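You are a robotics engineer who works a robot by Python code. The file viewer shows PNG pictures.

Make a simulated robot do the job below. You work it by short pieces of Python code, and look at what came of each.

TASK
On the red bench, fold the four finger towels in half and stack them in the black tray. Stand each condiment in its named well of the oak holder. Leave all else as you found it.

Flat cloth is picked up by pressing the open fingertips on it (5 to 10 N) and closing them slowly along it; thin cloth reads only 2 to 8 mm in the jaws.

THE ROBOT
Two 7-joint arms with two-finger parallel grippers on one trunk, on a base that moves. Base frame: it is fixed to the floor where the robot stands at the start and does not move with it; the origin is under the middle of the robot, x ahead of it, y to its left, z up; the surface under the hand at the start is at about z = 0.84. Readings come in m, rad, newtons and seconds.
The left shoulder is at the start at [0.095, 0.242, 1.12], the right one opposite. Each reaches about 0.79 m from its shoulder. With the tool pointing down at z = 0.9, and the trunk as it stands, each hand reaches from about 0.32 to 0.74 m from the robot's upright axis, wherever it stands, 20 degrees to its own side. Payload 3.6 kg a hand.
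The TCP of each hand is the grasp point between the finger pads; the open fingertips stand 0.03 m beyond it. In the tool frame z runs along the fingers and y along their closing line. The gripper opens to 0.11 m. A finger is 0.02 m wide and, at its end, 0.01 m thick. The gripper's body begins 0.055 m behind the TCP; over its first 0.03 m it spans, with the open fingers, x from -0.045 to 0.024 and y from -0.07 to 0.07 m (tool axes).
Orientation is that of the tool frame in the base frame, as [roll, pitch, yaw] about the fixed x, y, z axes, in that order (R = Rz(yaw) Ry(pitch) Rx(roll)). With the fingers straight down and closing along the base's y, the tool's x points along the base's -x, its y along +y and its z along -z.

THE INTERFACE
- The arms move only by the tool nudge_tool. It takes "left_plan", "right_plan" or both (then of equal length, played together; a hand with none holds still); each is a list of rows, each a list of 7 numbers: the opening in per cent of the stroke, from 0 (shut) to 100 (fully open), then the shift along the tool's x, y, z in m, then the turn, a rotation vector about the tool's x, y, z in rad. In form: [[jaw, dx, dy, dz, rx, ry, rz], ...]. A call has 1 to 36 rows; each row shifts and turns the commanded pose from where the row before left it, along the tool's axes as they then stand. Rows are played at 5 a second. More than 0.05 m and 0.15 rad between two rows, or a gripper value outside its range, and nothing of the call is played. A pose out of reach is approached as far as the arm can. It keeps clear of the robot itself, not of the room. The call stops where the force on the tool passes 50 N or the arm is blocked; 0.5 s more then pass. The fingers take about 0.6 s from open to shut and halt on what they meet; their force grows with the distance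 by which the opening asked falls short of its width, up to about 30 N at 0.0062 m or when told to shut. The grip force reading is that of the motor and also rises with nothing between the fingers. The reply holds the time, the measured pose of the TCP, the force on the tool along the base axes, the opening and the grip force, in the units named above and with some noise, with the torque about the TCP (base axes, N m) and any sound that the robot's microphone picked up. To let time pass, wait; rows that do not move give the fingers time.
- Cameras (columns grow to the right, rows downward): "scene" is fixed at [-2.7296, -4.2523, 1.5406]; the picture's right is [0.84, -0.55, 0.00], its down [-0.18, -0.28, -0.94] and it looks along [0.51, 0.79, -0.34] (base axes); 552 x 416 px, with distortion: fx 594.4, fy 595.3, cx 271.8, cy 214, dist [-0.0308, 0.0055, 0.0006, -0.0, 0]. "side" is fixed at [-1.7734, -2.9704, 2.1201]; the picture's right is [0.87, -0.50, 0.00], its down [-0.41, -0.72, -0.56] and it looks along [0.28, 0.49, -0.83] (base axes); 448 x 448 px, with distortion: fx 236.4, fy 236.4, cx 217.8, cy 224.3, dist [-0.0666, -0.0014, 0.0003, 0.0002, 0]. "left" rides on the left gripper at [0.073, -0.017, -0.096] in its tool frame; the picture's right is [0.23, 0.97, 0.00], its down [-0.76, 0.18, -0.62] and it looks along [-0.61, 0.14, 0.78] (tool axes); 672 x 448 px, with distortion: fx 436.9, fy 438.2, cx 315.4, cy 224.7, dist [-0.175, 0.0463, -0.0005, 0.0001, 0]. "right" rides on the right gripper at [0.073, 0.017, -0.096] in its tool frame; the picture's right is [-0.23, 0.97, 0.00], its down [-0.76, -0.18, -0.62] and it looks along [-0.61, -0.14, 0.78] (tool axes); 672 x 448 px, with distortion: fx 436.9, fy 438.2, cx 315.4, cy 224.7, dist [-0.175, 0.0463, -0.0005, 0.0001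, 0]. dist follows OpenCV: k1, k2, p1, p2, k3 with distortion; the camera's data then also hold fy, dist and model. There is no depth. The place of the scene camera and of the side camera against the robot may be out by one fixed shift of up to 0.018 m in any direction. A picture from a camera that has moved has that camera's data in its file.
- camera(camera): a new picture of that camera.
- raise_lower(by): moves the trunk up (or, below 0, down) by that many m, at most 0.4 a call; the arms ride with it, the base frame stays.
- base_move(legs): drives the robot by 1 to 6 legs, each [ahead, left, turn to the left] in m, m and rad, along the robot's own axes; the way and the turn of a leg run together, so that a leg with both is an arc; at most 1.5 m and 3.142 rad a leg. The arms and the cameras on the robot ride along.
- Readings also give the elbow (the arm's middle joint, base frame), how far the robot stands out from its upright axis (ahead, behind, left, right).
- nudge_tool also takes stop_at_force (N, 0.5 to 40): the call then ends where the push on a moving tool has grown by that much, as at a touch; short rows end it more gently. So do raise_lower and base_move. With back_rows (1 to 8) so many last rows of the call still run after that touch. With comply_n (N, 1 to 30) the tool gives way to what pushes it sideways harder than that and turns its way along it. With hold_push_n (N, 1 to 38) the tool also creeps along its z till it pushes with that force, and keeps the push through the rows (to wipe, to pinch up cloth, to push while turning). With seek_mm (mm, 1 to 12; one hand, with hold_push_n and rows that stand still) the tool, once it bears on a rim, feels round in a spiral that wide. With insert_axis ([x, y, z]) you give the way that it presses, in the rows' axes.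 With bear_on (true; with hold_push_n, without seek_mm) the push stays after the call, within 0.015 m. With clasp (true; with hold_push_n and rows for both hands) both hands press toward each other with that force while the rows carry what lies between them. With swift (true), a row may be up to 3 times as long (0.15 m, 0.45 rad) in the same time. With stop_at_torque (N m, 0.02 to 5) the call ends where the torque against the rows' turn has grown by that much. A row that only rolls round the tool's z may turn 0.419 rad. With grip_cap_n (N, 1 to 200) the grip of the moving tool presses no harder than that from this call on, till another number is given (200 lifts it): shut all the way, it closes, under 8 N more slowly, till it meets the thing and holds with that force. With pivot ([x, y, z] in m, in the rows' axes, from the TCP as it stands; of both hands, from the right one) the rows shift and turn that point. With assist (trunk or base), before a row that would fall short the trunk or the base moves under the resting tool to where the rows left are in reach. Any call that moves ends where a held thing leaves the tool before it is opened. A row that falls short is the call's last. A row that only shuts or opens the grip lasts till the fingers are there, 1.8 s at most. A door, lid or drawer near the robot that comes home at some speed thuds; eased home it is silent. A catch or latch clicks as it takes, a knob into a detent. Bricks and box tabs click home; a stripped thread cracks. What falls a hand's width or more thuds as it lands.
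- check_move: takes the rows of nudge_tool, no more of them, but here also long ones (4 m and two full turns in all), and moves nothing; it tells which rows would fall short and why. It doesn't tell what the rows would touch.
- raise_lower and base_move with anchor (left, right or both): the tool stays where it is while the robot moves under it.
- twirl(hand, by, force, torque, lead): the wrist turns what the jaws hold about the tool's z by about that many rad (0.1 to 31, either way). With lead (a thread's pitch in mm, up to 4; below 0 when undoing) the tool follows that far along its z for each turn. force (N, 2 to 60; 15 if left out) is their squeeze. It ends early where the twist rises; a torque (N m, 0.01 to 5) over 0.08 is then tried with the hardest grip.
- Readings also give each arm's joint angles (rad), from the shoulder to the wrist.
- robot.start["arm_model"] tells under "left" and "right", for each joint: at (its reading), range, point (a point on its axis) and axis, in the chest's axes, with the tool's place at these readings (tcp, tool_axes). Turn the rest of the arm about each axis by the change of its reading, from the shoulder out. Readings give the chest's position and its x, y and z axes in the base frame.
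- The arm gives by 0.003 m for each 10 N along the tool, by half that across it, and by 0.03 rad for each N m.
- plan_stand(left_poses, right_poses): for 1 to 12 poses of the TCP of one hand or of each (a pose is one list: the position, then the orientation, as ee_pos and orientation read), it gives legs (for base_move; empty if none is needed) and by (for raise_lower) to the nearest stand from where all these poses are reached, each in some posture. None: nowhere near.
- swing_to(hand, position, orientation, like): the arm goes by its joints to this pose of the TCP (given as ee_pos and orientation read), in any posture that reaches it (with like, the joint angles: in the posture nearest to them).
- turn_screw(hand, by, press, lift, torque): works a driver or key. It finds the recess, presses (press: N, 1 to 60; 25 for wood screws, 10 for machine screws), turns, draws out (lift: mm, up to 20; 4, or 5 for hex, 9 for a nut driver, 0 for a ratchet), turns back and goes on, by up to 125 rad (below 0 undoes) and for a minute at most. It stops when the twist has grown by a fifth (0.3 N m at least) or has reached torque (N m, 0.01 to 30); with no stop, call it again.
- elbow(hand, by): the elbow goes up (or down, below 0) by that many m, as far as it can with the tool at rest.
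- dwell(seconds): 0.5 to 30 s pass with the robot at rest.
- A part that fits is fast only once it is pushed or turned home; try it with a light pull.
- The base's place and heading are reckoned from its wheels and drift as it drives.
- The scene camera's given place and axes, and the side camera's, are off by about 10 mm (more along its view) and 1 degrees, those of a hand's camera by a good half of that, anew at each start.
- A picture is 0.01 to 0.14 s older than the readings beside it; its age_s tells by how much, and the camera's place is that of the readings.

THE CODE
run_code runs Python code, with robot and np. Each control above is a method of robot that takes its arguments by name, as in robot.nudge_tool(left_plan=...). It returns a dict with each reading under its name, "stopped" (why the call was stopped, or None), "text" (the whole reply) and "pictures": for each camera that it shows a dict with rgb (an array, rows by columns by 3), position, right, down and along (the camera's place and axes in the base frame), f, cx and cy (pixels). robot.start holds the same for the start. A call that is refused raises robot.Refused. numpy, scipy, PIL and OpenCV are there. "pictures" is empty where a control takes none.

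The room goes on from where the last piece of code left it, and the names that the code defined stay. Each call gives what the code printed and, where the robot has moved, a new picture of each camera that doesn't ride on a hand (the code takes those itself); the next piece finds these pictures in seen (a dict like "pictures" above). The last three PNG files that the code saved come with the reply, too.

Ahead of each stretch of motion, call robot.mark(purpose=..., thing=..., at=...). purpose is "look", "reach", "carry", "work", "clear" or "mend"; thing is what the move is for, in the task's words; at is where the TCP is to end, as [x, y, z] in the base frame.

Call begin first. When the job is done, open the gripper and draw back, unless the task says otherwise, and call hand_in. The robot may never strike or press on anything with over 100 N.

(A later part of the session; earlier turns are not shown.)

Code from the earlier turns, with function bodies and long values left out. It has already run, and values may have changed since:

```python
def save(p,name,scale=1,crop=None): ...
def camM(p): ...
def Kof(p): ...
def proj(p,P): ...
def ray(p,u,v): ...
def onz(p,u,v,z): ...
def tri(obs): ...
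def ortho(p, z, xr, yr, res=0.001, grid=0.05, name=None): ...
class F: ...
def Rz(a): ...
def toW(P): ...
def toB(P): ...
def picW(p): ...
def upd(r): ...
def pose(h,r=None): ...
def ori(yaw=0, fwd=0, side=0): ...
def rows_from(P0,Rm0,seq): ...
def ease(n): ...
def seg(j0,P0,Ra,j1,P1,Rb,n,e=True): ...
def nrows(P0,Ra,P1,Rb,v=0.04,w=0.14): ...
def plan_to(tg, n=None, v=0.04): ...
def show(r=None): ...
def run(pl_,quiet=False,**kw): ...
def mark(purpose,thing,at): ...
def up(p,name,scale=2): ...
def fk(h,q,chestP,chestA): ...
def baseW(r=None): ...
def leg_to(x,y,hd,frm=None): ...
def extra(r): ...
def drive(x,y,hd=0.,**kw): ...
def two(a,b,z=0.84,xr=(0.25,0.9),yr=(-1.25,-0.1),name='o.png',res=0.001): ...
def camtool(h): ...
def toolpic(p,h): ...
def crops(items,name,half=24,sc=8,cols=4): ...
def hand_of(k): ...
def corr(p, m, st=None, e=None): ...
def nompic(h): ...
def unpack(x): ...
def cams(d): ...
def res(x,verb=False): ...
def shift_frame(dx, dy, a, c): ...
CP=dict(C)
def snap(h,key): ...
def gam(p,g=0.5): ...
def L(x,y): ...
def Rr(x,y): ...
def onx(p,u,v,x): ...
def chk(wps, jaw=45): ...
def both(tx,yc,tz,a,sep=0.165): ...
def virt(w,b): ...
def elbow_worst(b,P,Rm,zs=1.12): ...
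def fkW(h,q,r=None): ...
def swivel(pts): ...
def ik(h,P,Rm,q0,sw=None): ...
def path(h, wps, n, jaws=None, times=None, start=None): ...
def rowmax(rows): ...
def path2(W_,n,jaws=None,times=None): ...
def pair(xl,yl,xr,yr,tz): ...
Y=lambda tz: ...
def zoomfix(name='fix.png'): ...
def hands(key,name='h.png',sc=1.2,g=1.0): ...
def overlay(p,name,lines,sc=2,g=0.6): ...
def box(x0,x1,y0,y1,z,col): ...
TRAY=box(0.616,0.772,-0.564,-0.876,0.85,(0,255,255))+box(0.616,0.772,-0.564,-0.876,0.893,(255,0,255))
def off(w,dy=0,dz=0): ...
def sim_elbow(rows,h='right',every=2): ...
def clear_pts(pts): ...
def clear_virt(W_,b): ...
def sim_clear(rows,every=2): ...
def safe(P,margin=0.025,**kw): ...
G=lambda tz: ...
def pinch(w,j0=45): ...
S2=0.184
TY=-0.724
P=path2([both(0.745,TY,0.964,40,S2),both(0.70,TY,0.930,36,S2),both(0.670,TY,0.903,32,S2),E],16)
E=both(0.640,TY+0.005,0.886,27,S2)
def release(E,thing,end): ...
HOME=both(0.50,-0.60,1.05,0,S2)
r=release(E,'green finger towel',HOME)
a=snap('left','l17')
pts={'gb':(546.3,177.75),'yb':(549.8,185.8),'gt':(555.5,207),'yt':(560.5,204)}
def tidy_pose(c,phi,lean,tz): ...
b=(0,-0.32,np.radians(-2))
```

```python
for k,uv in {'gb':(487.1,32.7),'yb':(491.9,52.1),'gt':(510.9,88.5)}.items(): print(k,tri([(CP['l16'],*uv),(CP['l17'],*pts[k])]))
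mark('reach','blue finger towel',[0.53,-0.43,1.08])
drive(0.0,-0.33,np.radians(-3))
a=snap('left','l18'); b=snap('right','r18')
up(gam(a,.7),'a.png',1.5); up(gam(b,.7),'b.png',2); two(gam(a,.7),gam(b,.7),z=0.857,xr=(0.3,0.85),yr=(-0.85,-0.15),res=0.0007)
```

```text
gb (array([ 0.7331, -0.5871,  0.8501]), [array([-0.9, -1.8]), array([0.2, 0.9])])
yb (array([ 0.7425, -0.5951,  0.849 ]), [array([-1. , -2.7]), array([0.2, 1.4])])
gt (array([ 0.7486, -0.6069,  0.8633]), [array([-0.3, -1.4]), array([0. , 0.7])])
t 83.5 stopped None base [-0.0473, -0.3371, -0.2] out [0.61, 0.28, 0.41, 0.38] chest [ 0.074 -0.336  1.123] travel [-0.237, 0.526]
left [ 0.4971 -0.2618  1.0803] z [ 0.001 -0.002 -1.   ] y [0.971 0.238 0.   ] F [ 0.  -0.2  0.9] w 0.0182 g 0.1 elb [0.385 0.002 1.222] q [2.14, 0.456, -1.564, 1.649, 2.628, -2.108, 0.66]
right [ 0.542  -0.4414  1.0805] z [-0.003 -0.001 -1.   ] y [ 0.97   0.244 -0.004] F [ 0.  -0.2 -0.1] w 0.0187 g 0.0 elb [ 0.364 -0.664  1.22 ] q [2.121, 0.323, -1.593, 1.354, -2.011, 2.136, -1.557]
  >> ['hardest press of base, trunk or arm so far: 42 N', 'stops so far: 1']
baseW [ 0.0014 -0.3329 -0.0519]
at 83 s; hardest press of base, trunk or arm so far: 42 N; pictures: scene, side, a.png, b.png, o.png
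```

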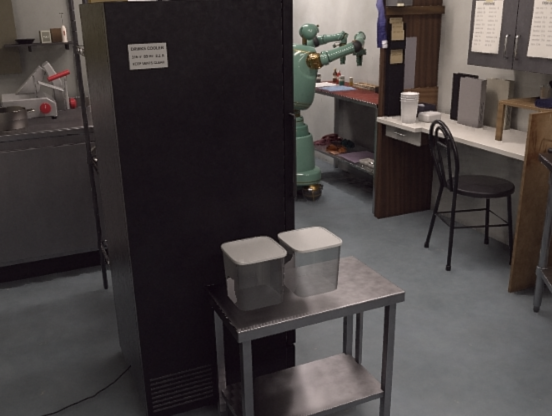

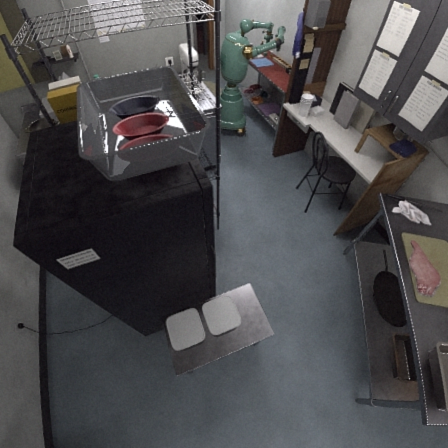

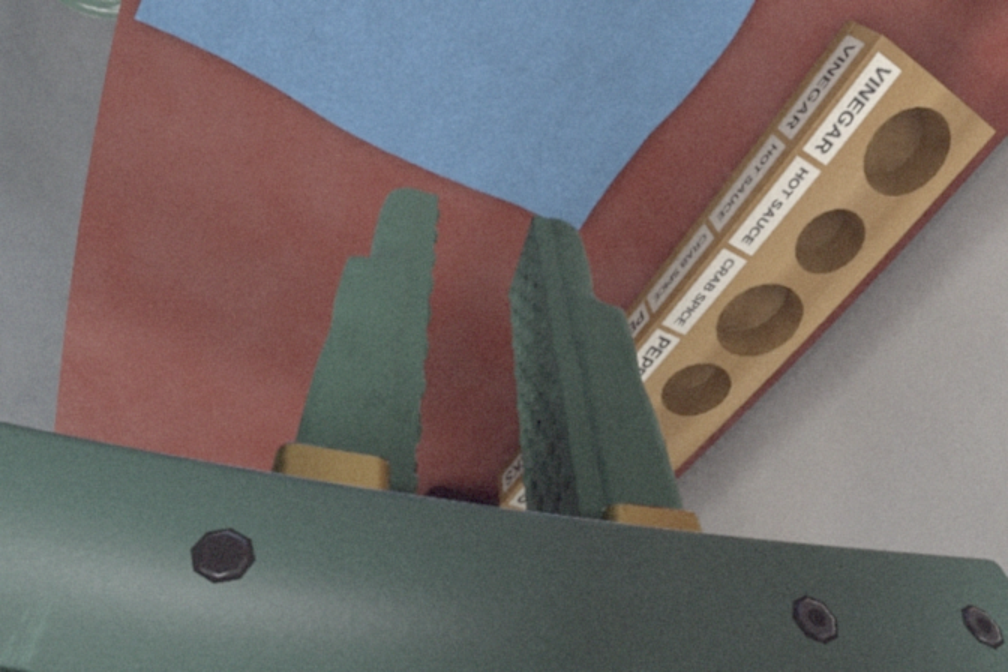

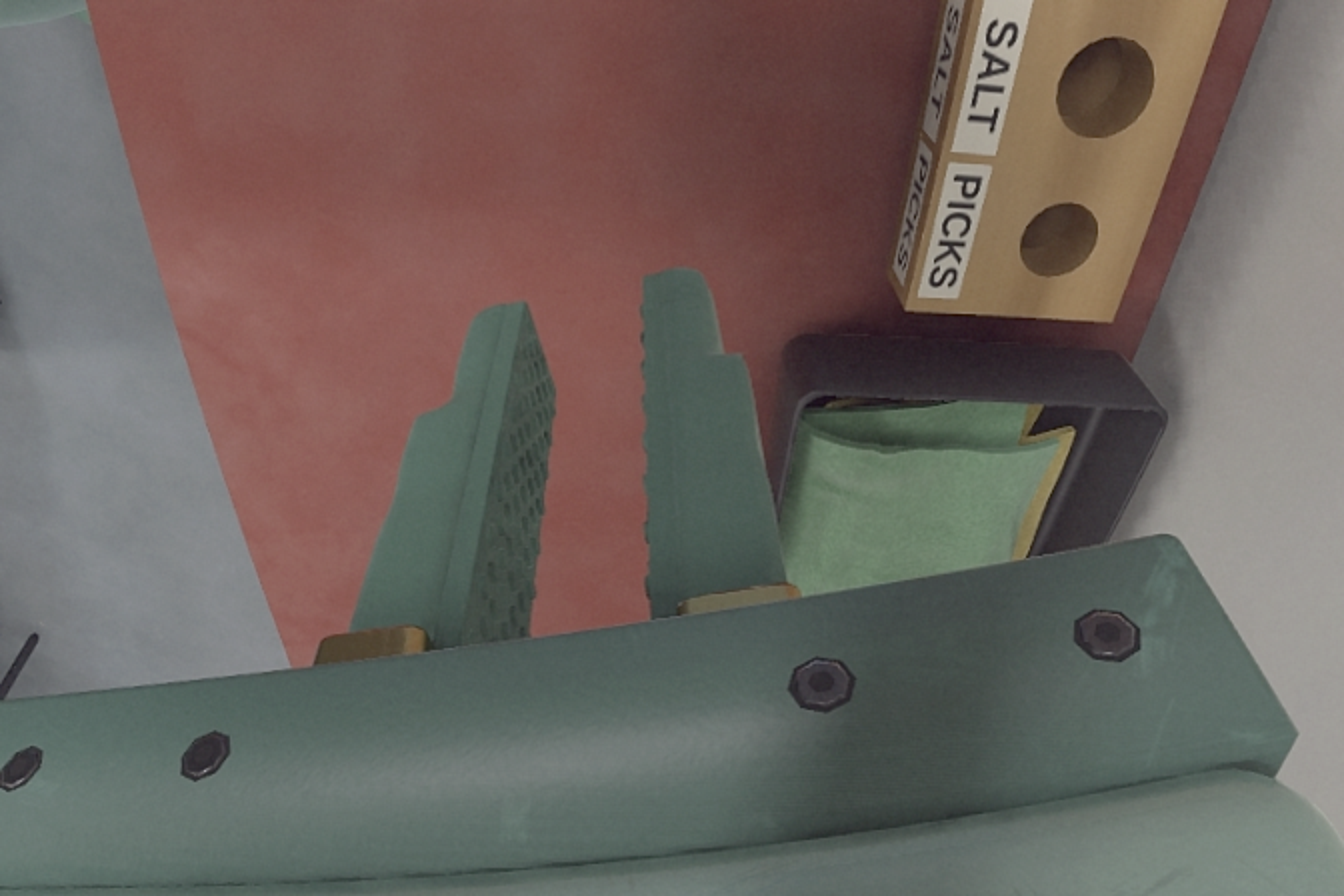

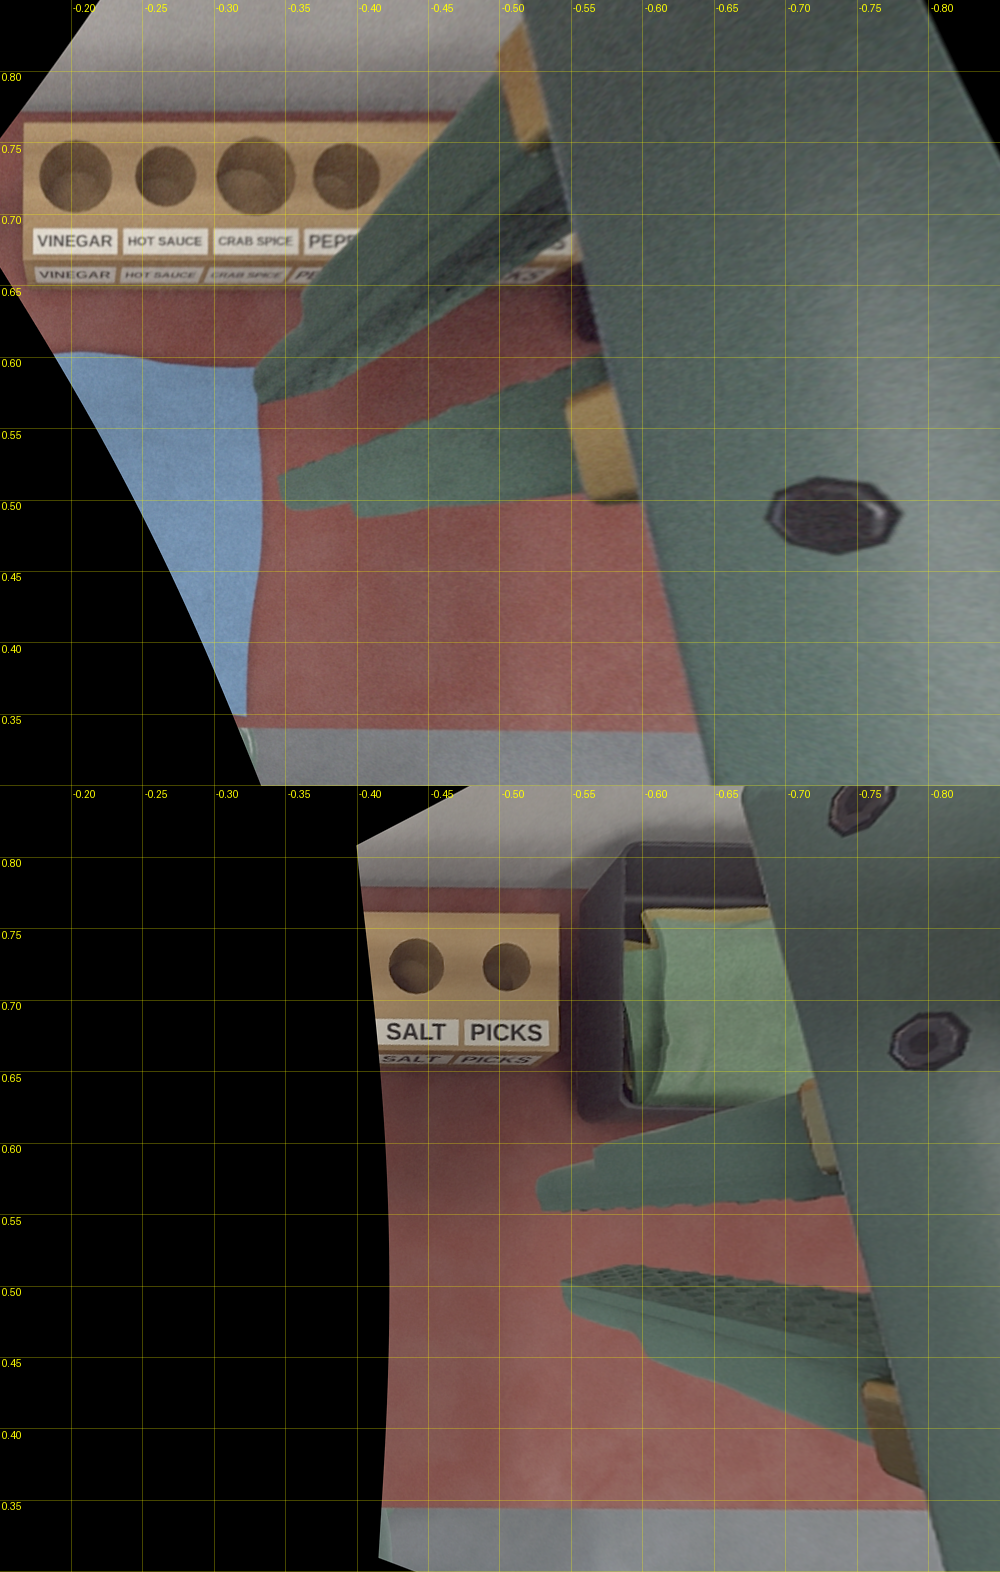

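```python
crops([(gam(CP['l15'],.6),505,81,[],'l15'),(gam(CP['l16'],.6),510.9,88.5,[(510.9,88.5)],'l16'),(gam(CP['l17'],.6),555.5,207,[(555.5,207)],'l17'),(gam(CP['r18'],.6),528,216,[],'r18')],'c.png',half=25,sc=12,cols=2)
```

```text
at 83 s; hardest press of base, trunk or arm so far: 42 N; pictures: c.png
```

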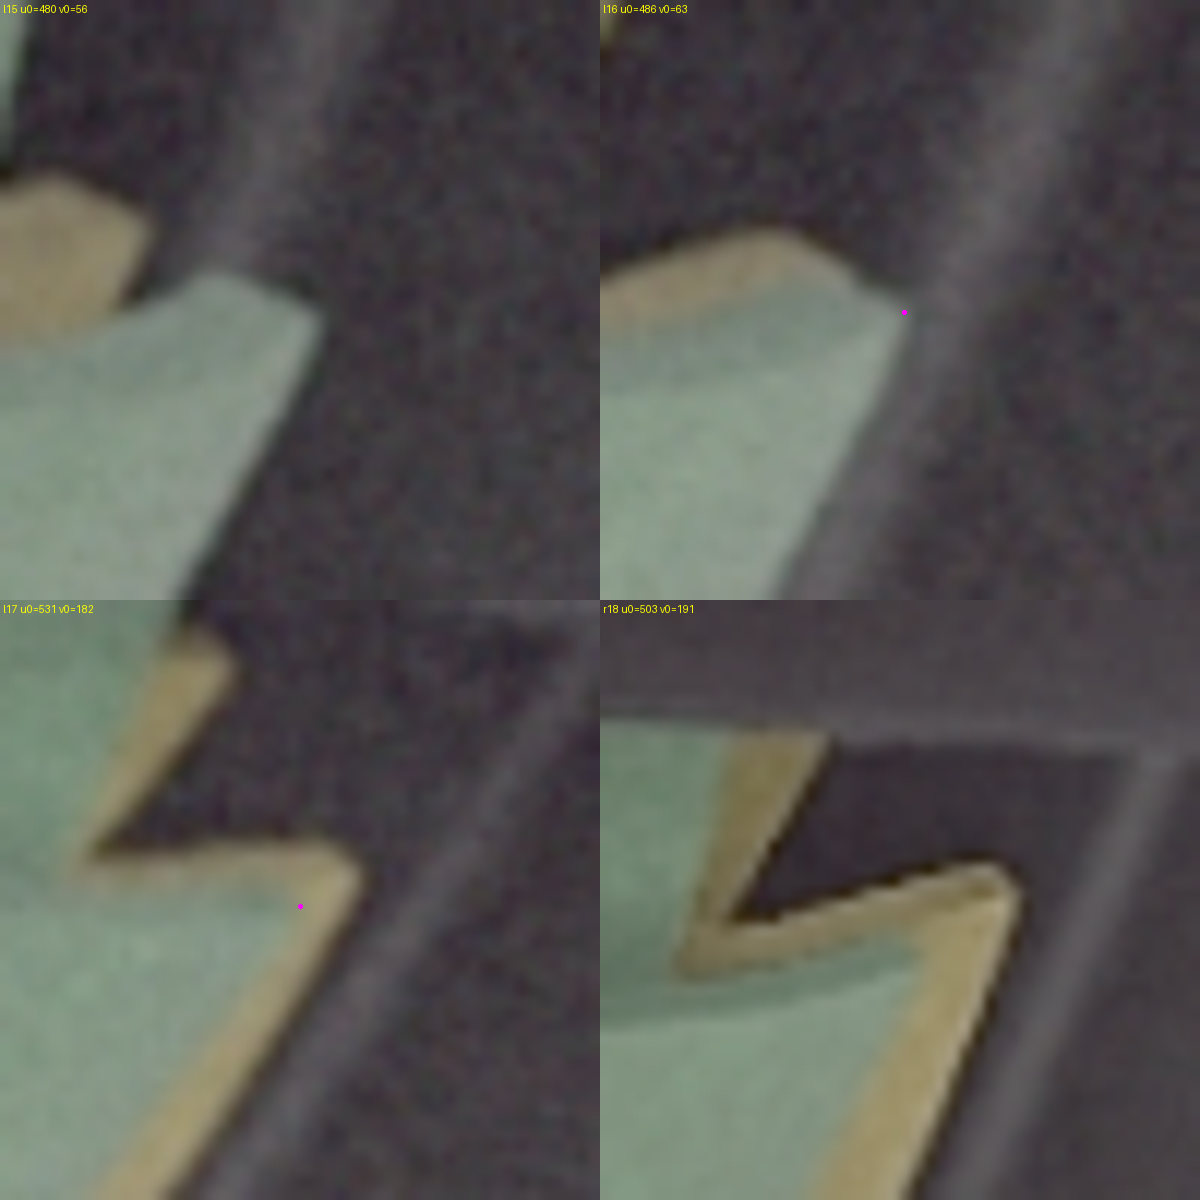

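```python
yt=onz(CP['r18'],537.6,215.3,0.853); gt=onz(CP['r18'],529.3,221.5,0.857); print(yt,gt)
dlt=(yt-[0.7602,-0.6074,0.853])[:2]; print(dlt)
CT0=np.array([0.732,-0.615])+dlt
T1=tidy_pose(CT0-[0.012,0.008],-55,22,0.905)
T0=tidy_pose(CT0-[0.05,0.0],-45,20,0.97)
P={'right_plan':path('right',[T0,T1],15,[40,40])}; print(rowmax(P['right_plan']))
print(robot.check_move(right_plan=rows_from(*pose('right'),[(40,)+T0,(40,)+T1,(40,)+tidy_pose(CT0,-55,22,0.85)]))['text'])
mark('reach','green finger towel',T1[0])
r=safe(P)
if r:
    b=snap('right','r19'); up(gam(b,.7),'b.png'); ortho(gam(b,.7),0.855,(0.66,0.80),(-0.70,-0.55),res=0.0002,grid=0.01,name='o.png')
```

```text
[ 0.7668 -0.6044  0.853 ] [ 0.758  -0.6092  0.857 ]
[0.0066 0.003 ]
(0.0252, 0.1122)
every row is in reach
elbow clearance 0.265
t 86.8 stopped None base [-0.0473, -0.3371, -0.2] out [0.8, 0.28, 0.41, 0.39] chest [ 0.074 -0.335  1.123] travel [-0.237, 0.526]
left [ 0.4973 -0.2615  1.0803] z [ 0.001 -0.002 -1.   ] y [0.971 0.238 0.   ] F [ 0.1 -0.3  0.4] w 0.0182 g 0.1 elb [0.385 0.002 1.222] q [2.14, 0.456, -1.564, 1.649, 2.628, -2.108, 0.661]
right [ 0.7239 -0.6215  0.9363] z [ 0.304  0.219 -0.927] y [ 0.574 -0.819 -0.005] F [-0.4  0.6 -0.9] w 0.0437 g 0.0 elb [ 0.376 -0.68   1.104] q [1.71, 0.374, -1.351, 0.597, -2.037, 1.52, -0.916]
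  >> ["right joints allow a turn about the tool's z of: [4.014, -2.094]", 'hardest press of base, trunk or arm so far: 42 N', 'stops so far: 1']
at 87 s; hardest press of base, trunk or arm so far: 42 N; pictures: scene, side, b.png, o.png
```

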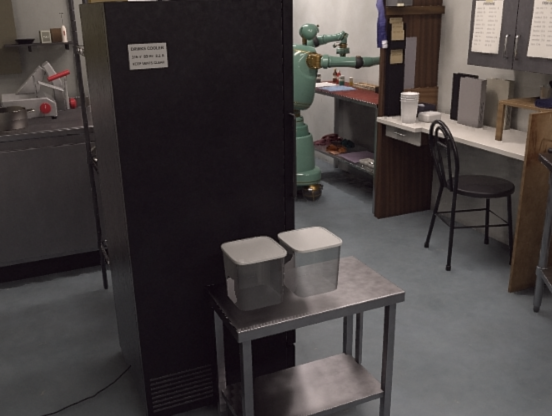

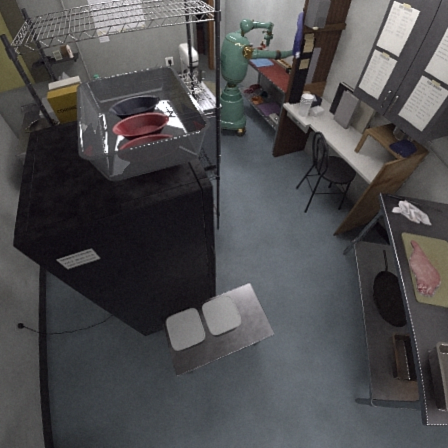

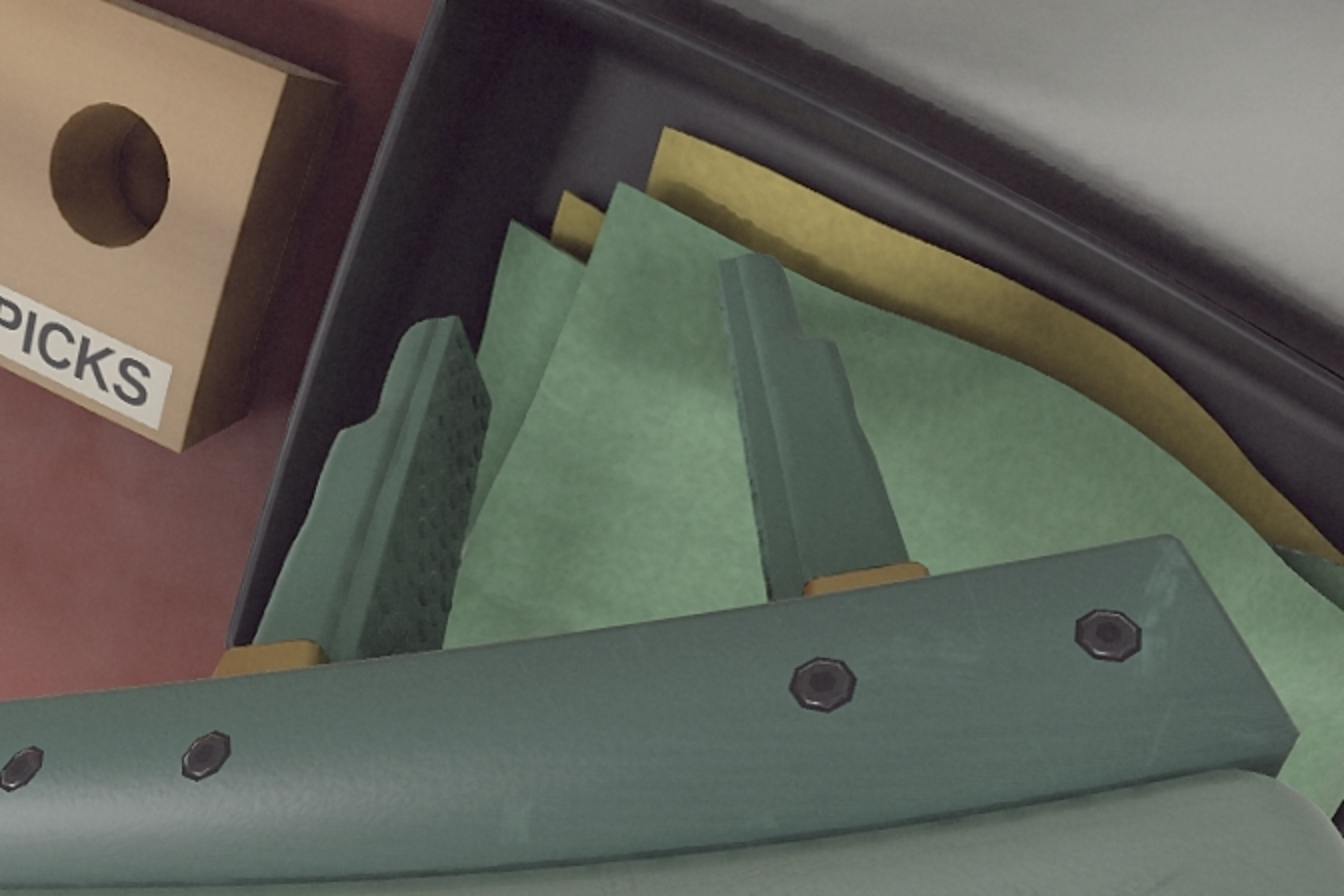

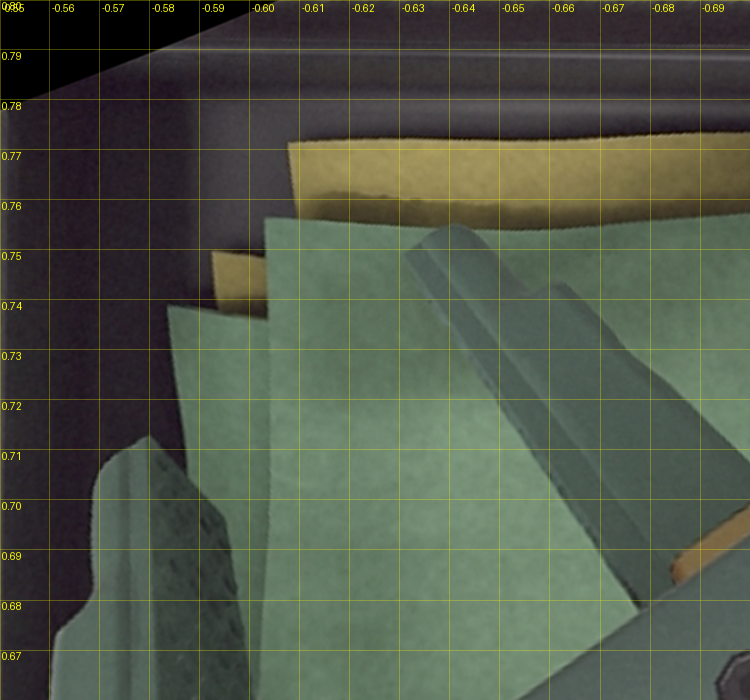

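```python
T2=tidy_pose((0.7335,-0.6105),-45,22,0.860)
mark('work','green finger towel',T2[0])
r=safe({'right_plan':path('right',[T2],6,[30])},quiet=True)
b=snap('right','r20'); up(gam(b,.7),'a.png',1.5)
rows=[[30,0,0,0,0,0,0]]*6+[[float(j),0.00005*(-1)**i,0,0,0,0,0] for i,j in enumerate((26.5,23,19.5,16))]
r=run({'right_plan':rows},hold_push_n=4,insert_axis=[float(x) for x in T2[1].T@np.array([0,0,-1.])]) if False else None
rows=[[30]+[float(x) for x in T2[1].T@np.array([0,0,-0.0025])]+[0,0,0]]*5
r=run({'right_plan':rows},stop_at_force=3)
b=snap('right','r21'); up(gam(b,.7),'b.png',2)
```

```text
NOT RUN: right hand would fall short: row 5 (row 5: the arm is stretched; short by 0.005 m and 0.017 rad; the last pose is in reach with the trunk moved by -0.15 m; with assist the robot looks for a place from which the rows are in reach)
t 88.1 stopped None base [-0.0473, -0.3371, -0.2] out [0.8, 0.28, 0.41, 0.39] chest [ 0.074 -0.335  1.123] travel [-0.237, 0.526]
left [ 0.4972 -0.2614  1.0802] z [ 0.001 -0.002 -1.   ] y [0.971 0.238 0.   ] F [ 0.2 -0.5  0.7] w 0.0182 g 0.1 elb [0.385 0.002 1.222] q [2.14, 0.456, -1.564, 1.649, 2.628, -2.108, 0.66]
right [ 0.7248 -0.6211  0.9241] z [ 0.304  0.218 -0.927] y [ 0.572 -0.82  -0.005] F [-0.5  0.6 -0.8] w 0.0326 g 0.0 elb [ 0.378 -0.677  1.098] q [1.691, 0.361, -1.347, 0.572, -2.032, 1.497, -0.922]
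  >> ["right joints allow a turn about the tool's z of: [4.014, -2.094]", 'hardest press of base, trunk or arm so far: 42 N', 'stops so far: 1']
at 88 s; hardest press of base, trunk or arm so far: 42 N; pictures: scene, side, a.png, b.png
```

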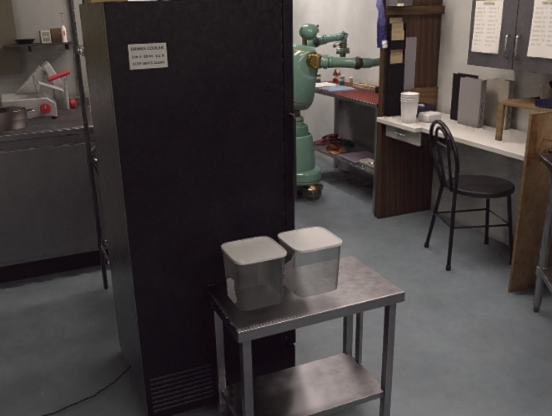

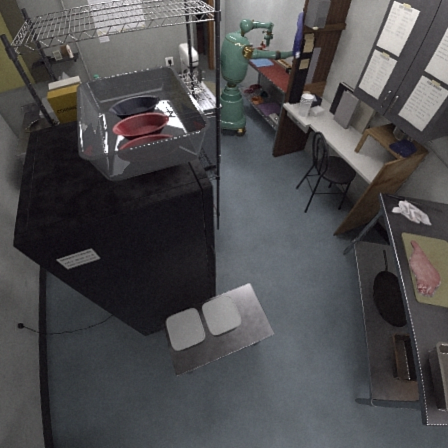

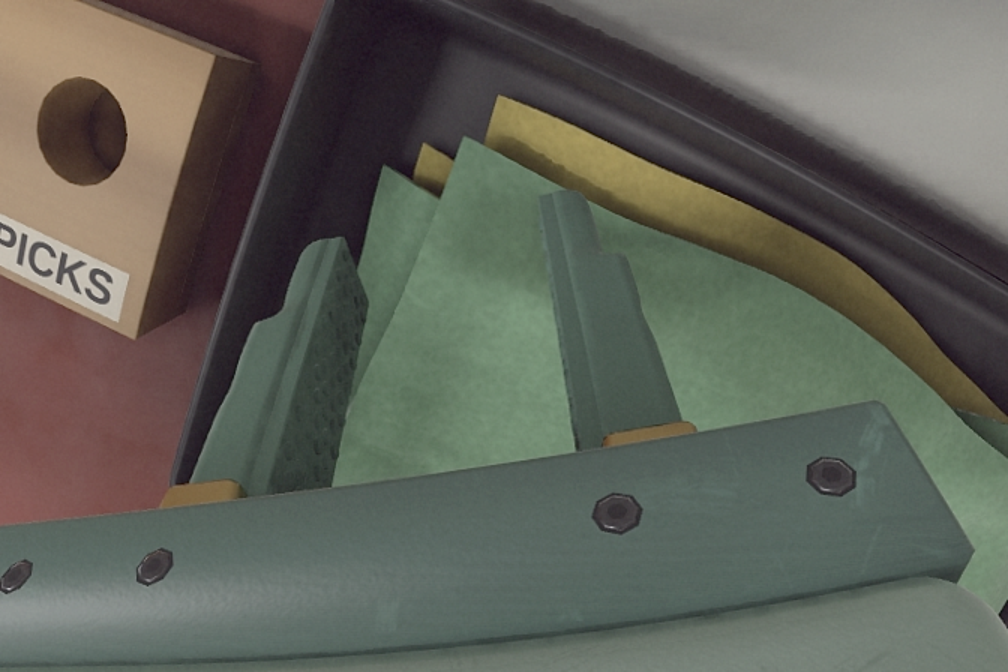

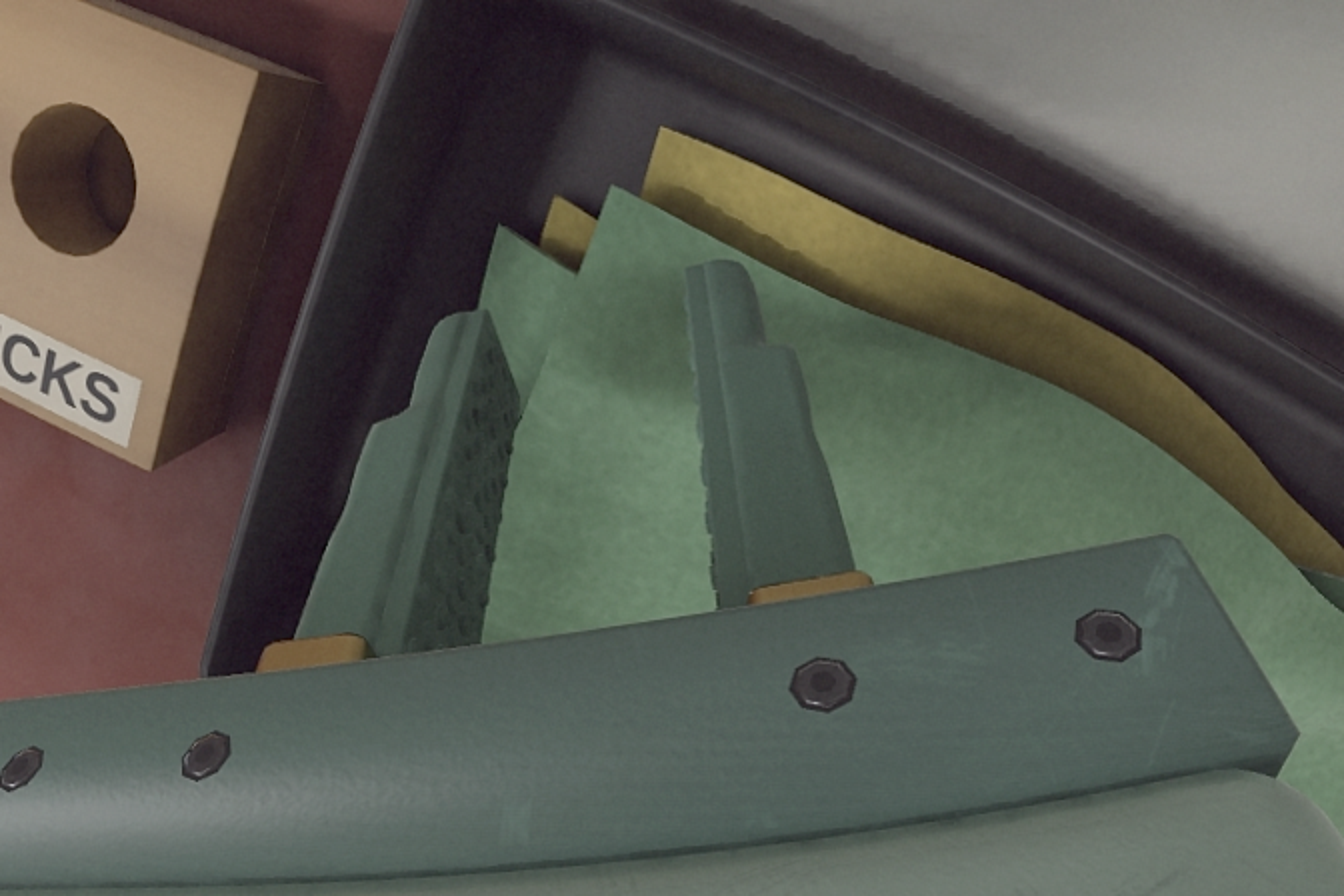

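```python
T2=tidy_pose((0.7335,-0.611),-49,26,0.858); T3=tidy_pose((0.7335,-0.611),-49,26,0.846)
c=robot.check_move(right_plan=rows_from(*pose('right'),[(30,)+T2,(30,)+T3]))['text']; print(c)
if c.startswith('every'):
    r=safe({'right_plan':path('right',[T2],5,[30])},quiet=True)
    if r:
        rows=[[30]+[float(x) for x in T2[1].T@np.array([0,0,-0.002])]+[0,0,0]]*7
        r=run({'right_plan':rows},stop_at_force=3)
        b=snap('right','r21'); up(gam(b,.7),'b.png',2)
```

```text
every row is in reach
elbow clearance 0.305
t 90.6 stopped stopped in row 3 (right hand): the force on the tool changed by as much as was asked; the commanded pose now lies on the row's line, as far along as the tool got base [-0.0473, -0.3371, -0.2] out [0.79, 0.28, 0.41, 0.39] chest [ 0.074 -0.335  1.123] travel [-0.237, 0.526]
left [ 0.4968 -0.2614  1.0804] z [ 0.001 -0.002 -1.   ] y [0.971 0.238 0.   ] F [ 0.4 -0.6  0.4] w 0.0182 g 0.2 elb [0.385 0.002 1.222] q [2.14, 0.456, -1.564, 1.648, 2.628, -2.108, 0.66]
right [ 0.7299 -0.6145  0.8886] z [ 0.337  0.285 -0.897] y [ 0.654 -0.757  0.005] F [-1.1  1.1  1.6] w 0.0326 g 0.0 elb [ 0.376 -0.672  1.076] q [1.611, 0.346, -1.29, 0.527, -1.965, 1.379, -1.052]
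  >> ["right joints allow a turn about the tool's z of: [4.189, -1.92]", 'hardest press of base, trunk or arm so far: 42 N', 'stops so far: 1', "stopped in row 3 (right hand): the force on the tool changed by as much as was asked; the commanded pose now lies on the row's line, as far along as the tool got"]
at 91 s; hardest press of base, trunk or arm so far: 42 N; pictures: scene, side, b.png
```

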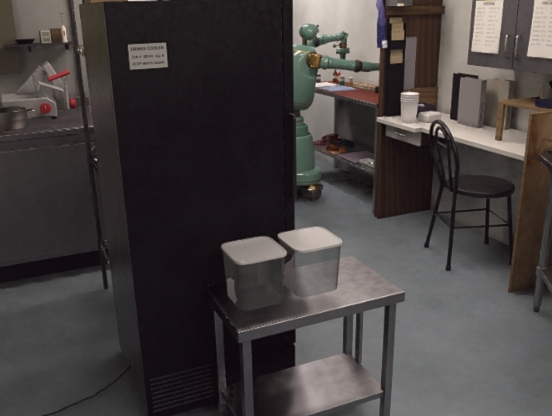

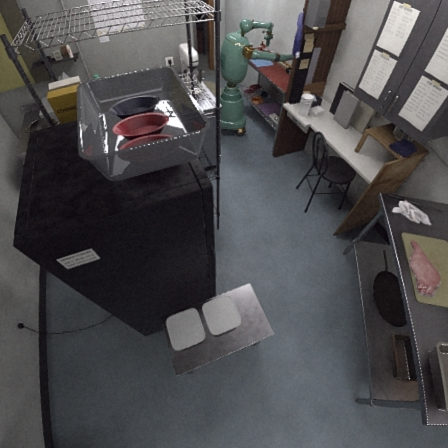

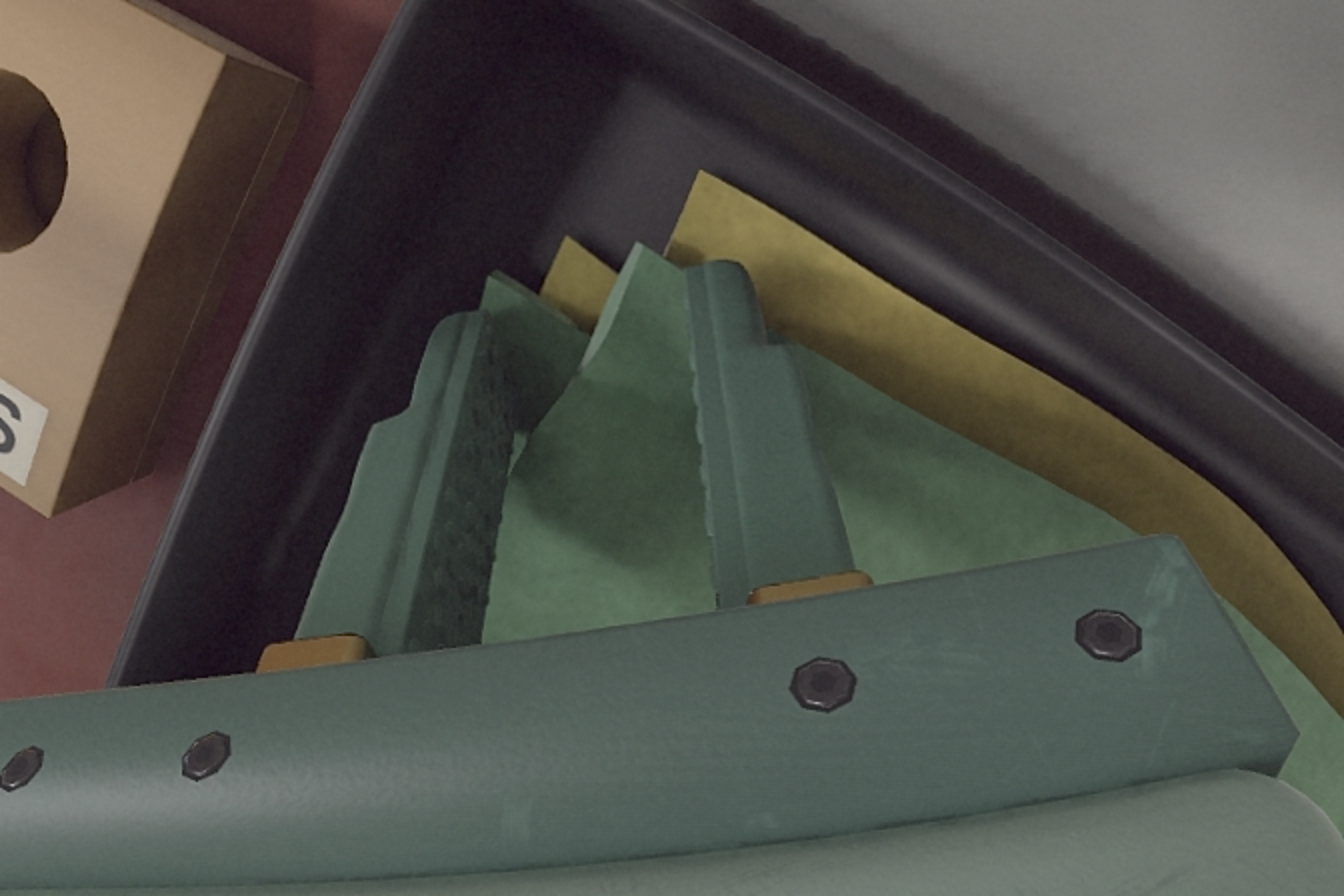

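```python
Rm=pose('right')[1]
dn=lambda d:[float(x) for x in Rm.T@np.array([0,0,d])]
rows=[[30]+dn(-0.0008)+[0,0,0]]+[[j]+dn(-0.0001)+[0,0,0] for j in (26.5,23,19.5,16)]+[[16,0,0,0,0,0,0]]
r=run({'right_plan':rows})
b=snap('right','r22'); up(gam(b,.7),'a.png',2)
if r['stopped'] is None or True:
    Pp,Rm=pose('right')
    mark('clear','green finger towel',Pp+[-0.01,0,0.045])
    r=safe({'right_plan':path('right',[(Pp+[0,0,0.015],Rm),(Pp+[-0.01,0,0.045],Rm)],5)})
    b=snap('right','r23'); up(gam(b,.7),'b.png',2); ortho(gam(b,.7),0.857,(0.66,0.80),(-0.70,-0.55),res=0.0002,grid=0.01,name='o.png')
```

```text
t 92.7 stopped None base [-0.0473, -0.3371, -0.2] out [0.79, 0.28, 0.41, 0.38] chest [ 0.074 -0.335  1.123] travel [-0.237, 0.526]
left [ 0.4968 -0.2614  1.0805] z [ 0.001 -0.002 -1.   ] y [0.971 0.238 0.   ] F [ 0.4 -0.4  0.4] w 0.0182 g 0.1 elb [0.385 0.002 1.222] q [2.14, 0.456, -1.564, 1.649, 2.628, -2.108, 0.66]
right [ 0.7299 -0.6143  0.888 ] z [ 0.334  0.288 -0.897] y [ 0.658 -0.753  0.003] F [-0.8  0.1  3.3] w 0.017 g 1.4 elb [ 0.378 -0.67   1.076] q [1.613, 0.337, -1.288, 0.506, -1.96, 1.384, -1.075]
  >> ["right joints allow a turn about the tool's z of: [4.189, -1.92]", 'hardest press of base, trunk or arm so far: 42 N', 'stops so far: 1']
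elbow clearance 0.287
t 94.1 stopped None base [-0.0473, -0.3371, -0.2] out [0.78, 0.28, 0.41, 0.41] chest [ 0.074 -0.335  1.123] travel [-0.237, 0.526]
left [ 0.4969 -0.2616  1.0805] z [ 0.001 -0.002 -1.   ] y [0.971 0.238 0.   ] F [ 0.3 -0.5  0.6] w 0.0182 g 0.0 elb [0.385 0.002 1.222] q [2.14, 0.456, -1.564, 1.648, 2.628, -2.108, 0.66]
right [ 0.7198 -0.6146  0.9313] z [ 0.333  0.288 -0.898] y [ 0.658 -0.753  0.003] F [-0.9  1.  -0.8] w 0.0166 g 0.1 elb [ 0.368 -0.7    1.093] q [1.669, 0.438, -1.316, 0.714, -1.986, 1.457, -0.969]
  >> ["right joints allow a turn about the tool's z of: [4.014, -2.094]", 'hardest press of base, trunk or arm so far: 42 N', 'stops so far: 1']
at 94 s; hardest press of base, trunk or arm so far: 42 N; pictures: scene, side, a.png, b.png, o.png
```

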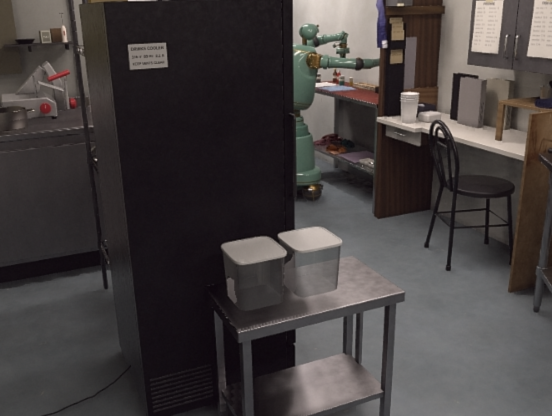

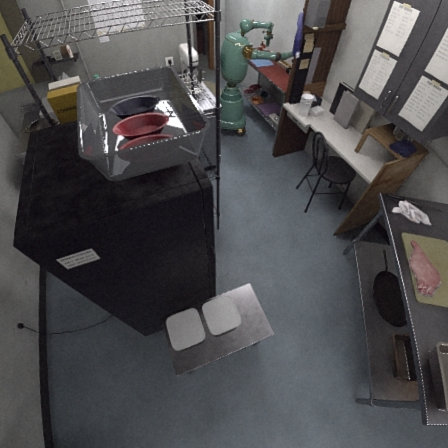

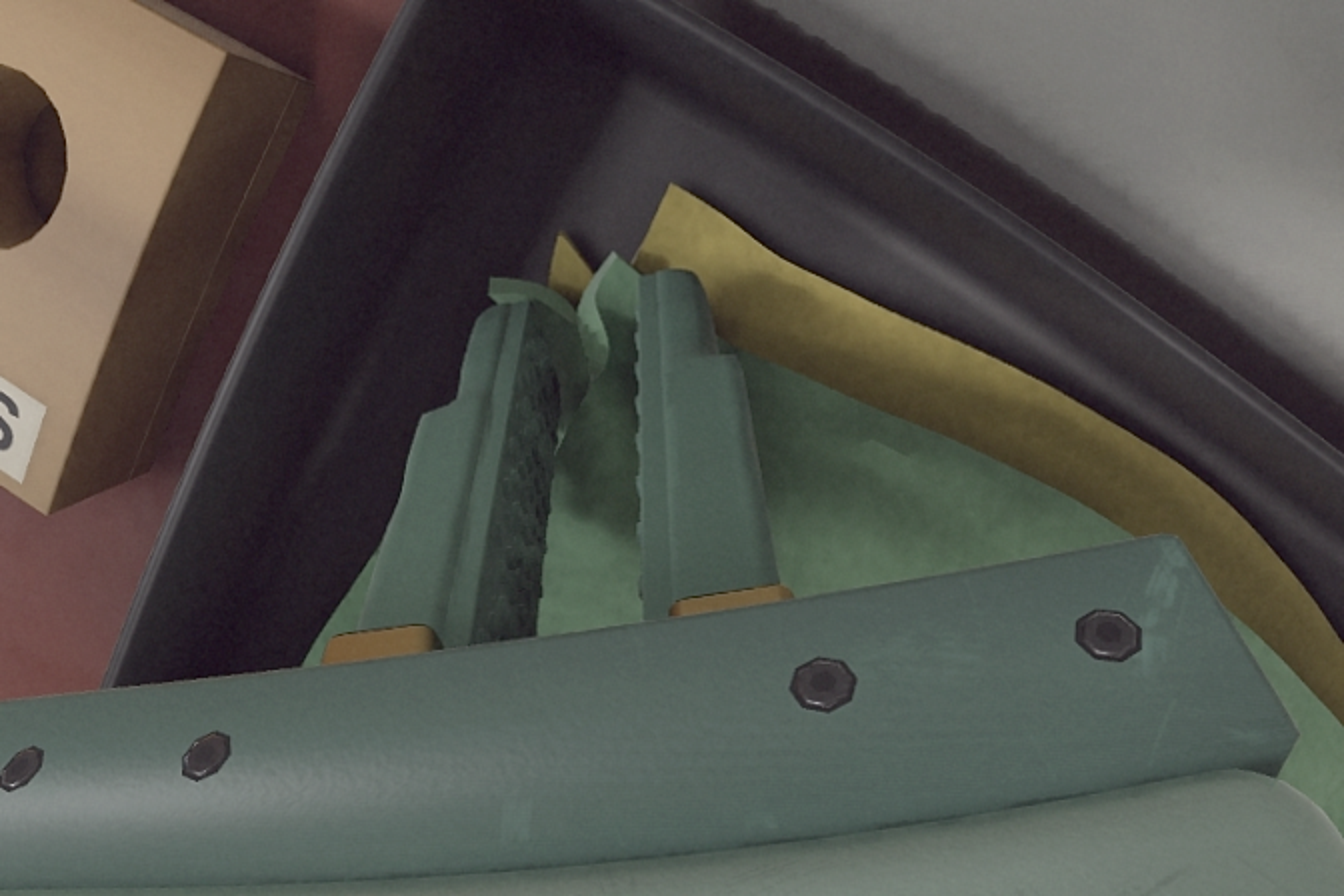

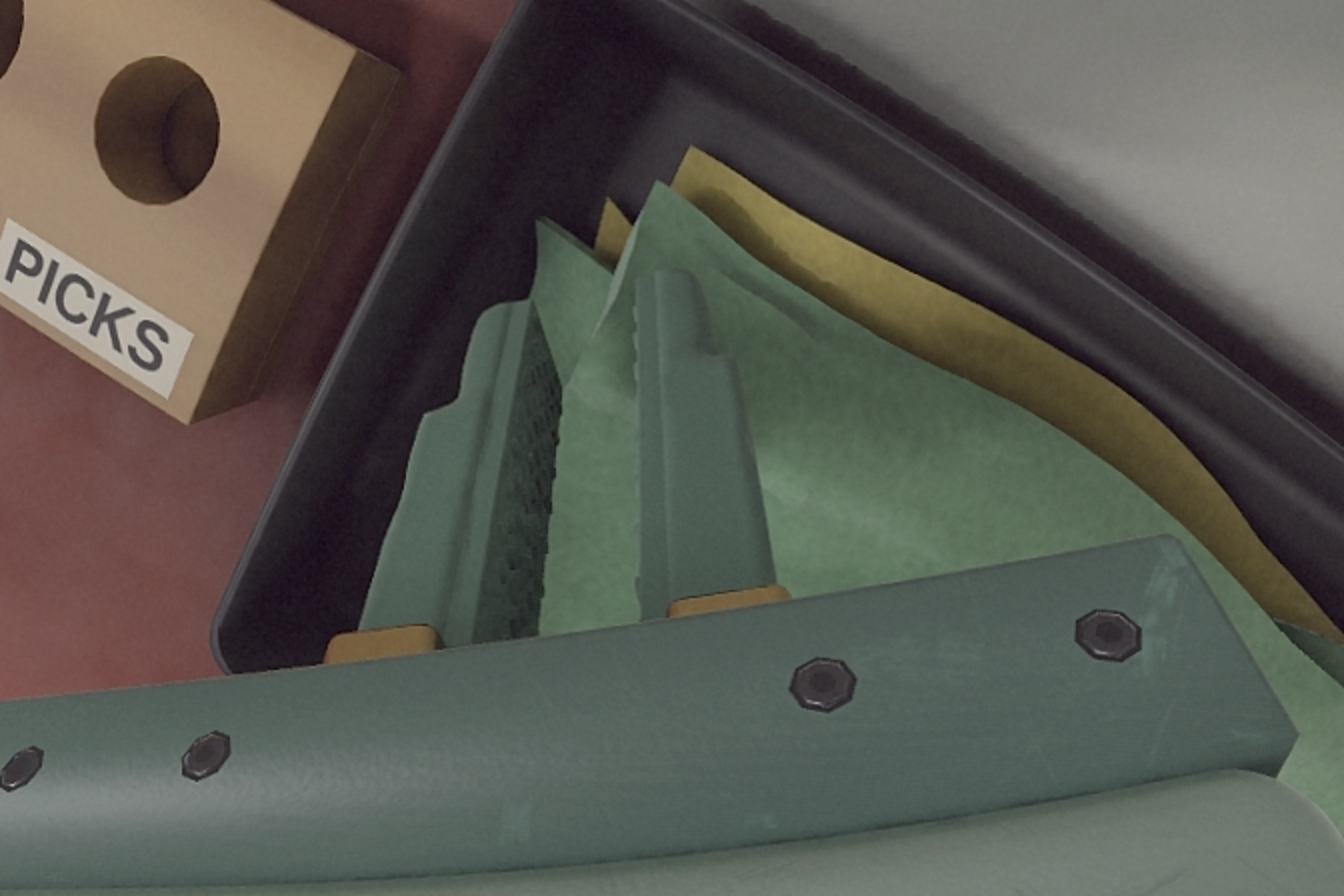

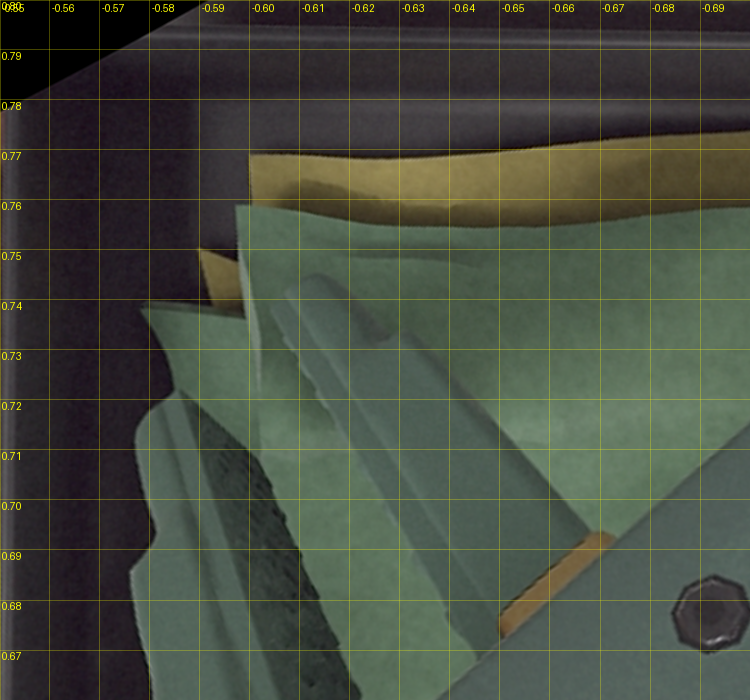

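```python
Bl=lambda tz:pair(0.4855,-0.116,0.480,-0.298,tz)
Lp=pose('left'); Rp=pose('right')
W1=(Lp[0]+[0,0.02,-0.01],Lp[1],np.array([0.66,-0.56,0.99]),ori(-125,18))
P=path2([W1,Bl(0.95),Bl(0.866)],20,[25,45,45])
mark('reach','blue finger towel',Bl(0.86)[2])
r=safe(P)
if r:
    a=snap('left','l24'); b=snap('right','r24')
    two(a,b,z=0.850,xr=(0.3,0.65),yr=(-0.42,-0.02),res=0.0005)
```

```text
row max (0.0226, 0.0428) (0.0453, 0.0937)
elbow clearance 0.28
t 98.7 stopped None base [-0.0473, -0.3371, -0.2] out [0.54, 0.28, 0.54, 0.3] chest [ 0.074 -0.335  1.124] travel [-0.237, 0.526]
left [ 0.4861 -0.1159  0.8956] z [ 0.004  0.002 -1.   ] y [ 1.    -0.028  0.004] F [-0.  -0.4  0.2] w 0.0492 g 0.0 elb [0.326 0.125 1.084] q [1.592, 0.923, -1.445, 1.969, 2.082, -1.939, 0.12]
right [ 0.4802 -0.297   0.8952] z [-0.004 -0.007 -1.   ] y [ 0.999 -0.034 -0.004] F [ 0.1  0.1 -0.1] w 0.0494 g 0.1 elb [ 0.394 -0.57   1.111] q [1.759, 0.019, -1.655, 1.436, -2.143, 1.801, -0.733]
  >> ["left joints allow a turn about the tool's z of: [3.665, -3.316]", "right joints allow a turn about the tool's z of: [4.014, -2.269]", 'hardest press of base, trunk or arm so far: 42 N', 'stops so far: 1']
at 99 s; hardest press of base, trunk or arm so far: 42 N; pictures: scene, side, o.png
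```

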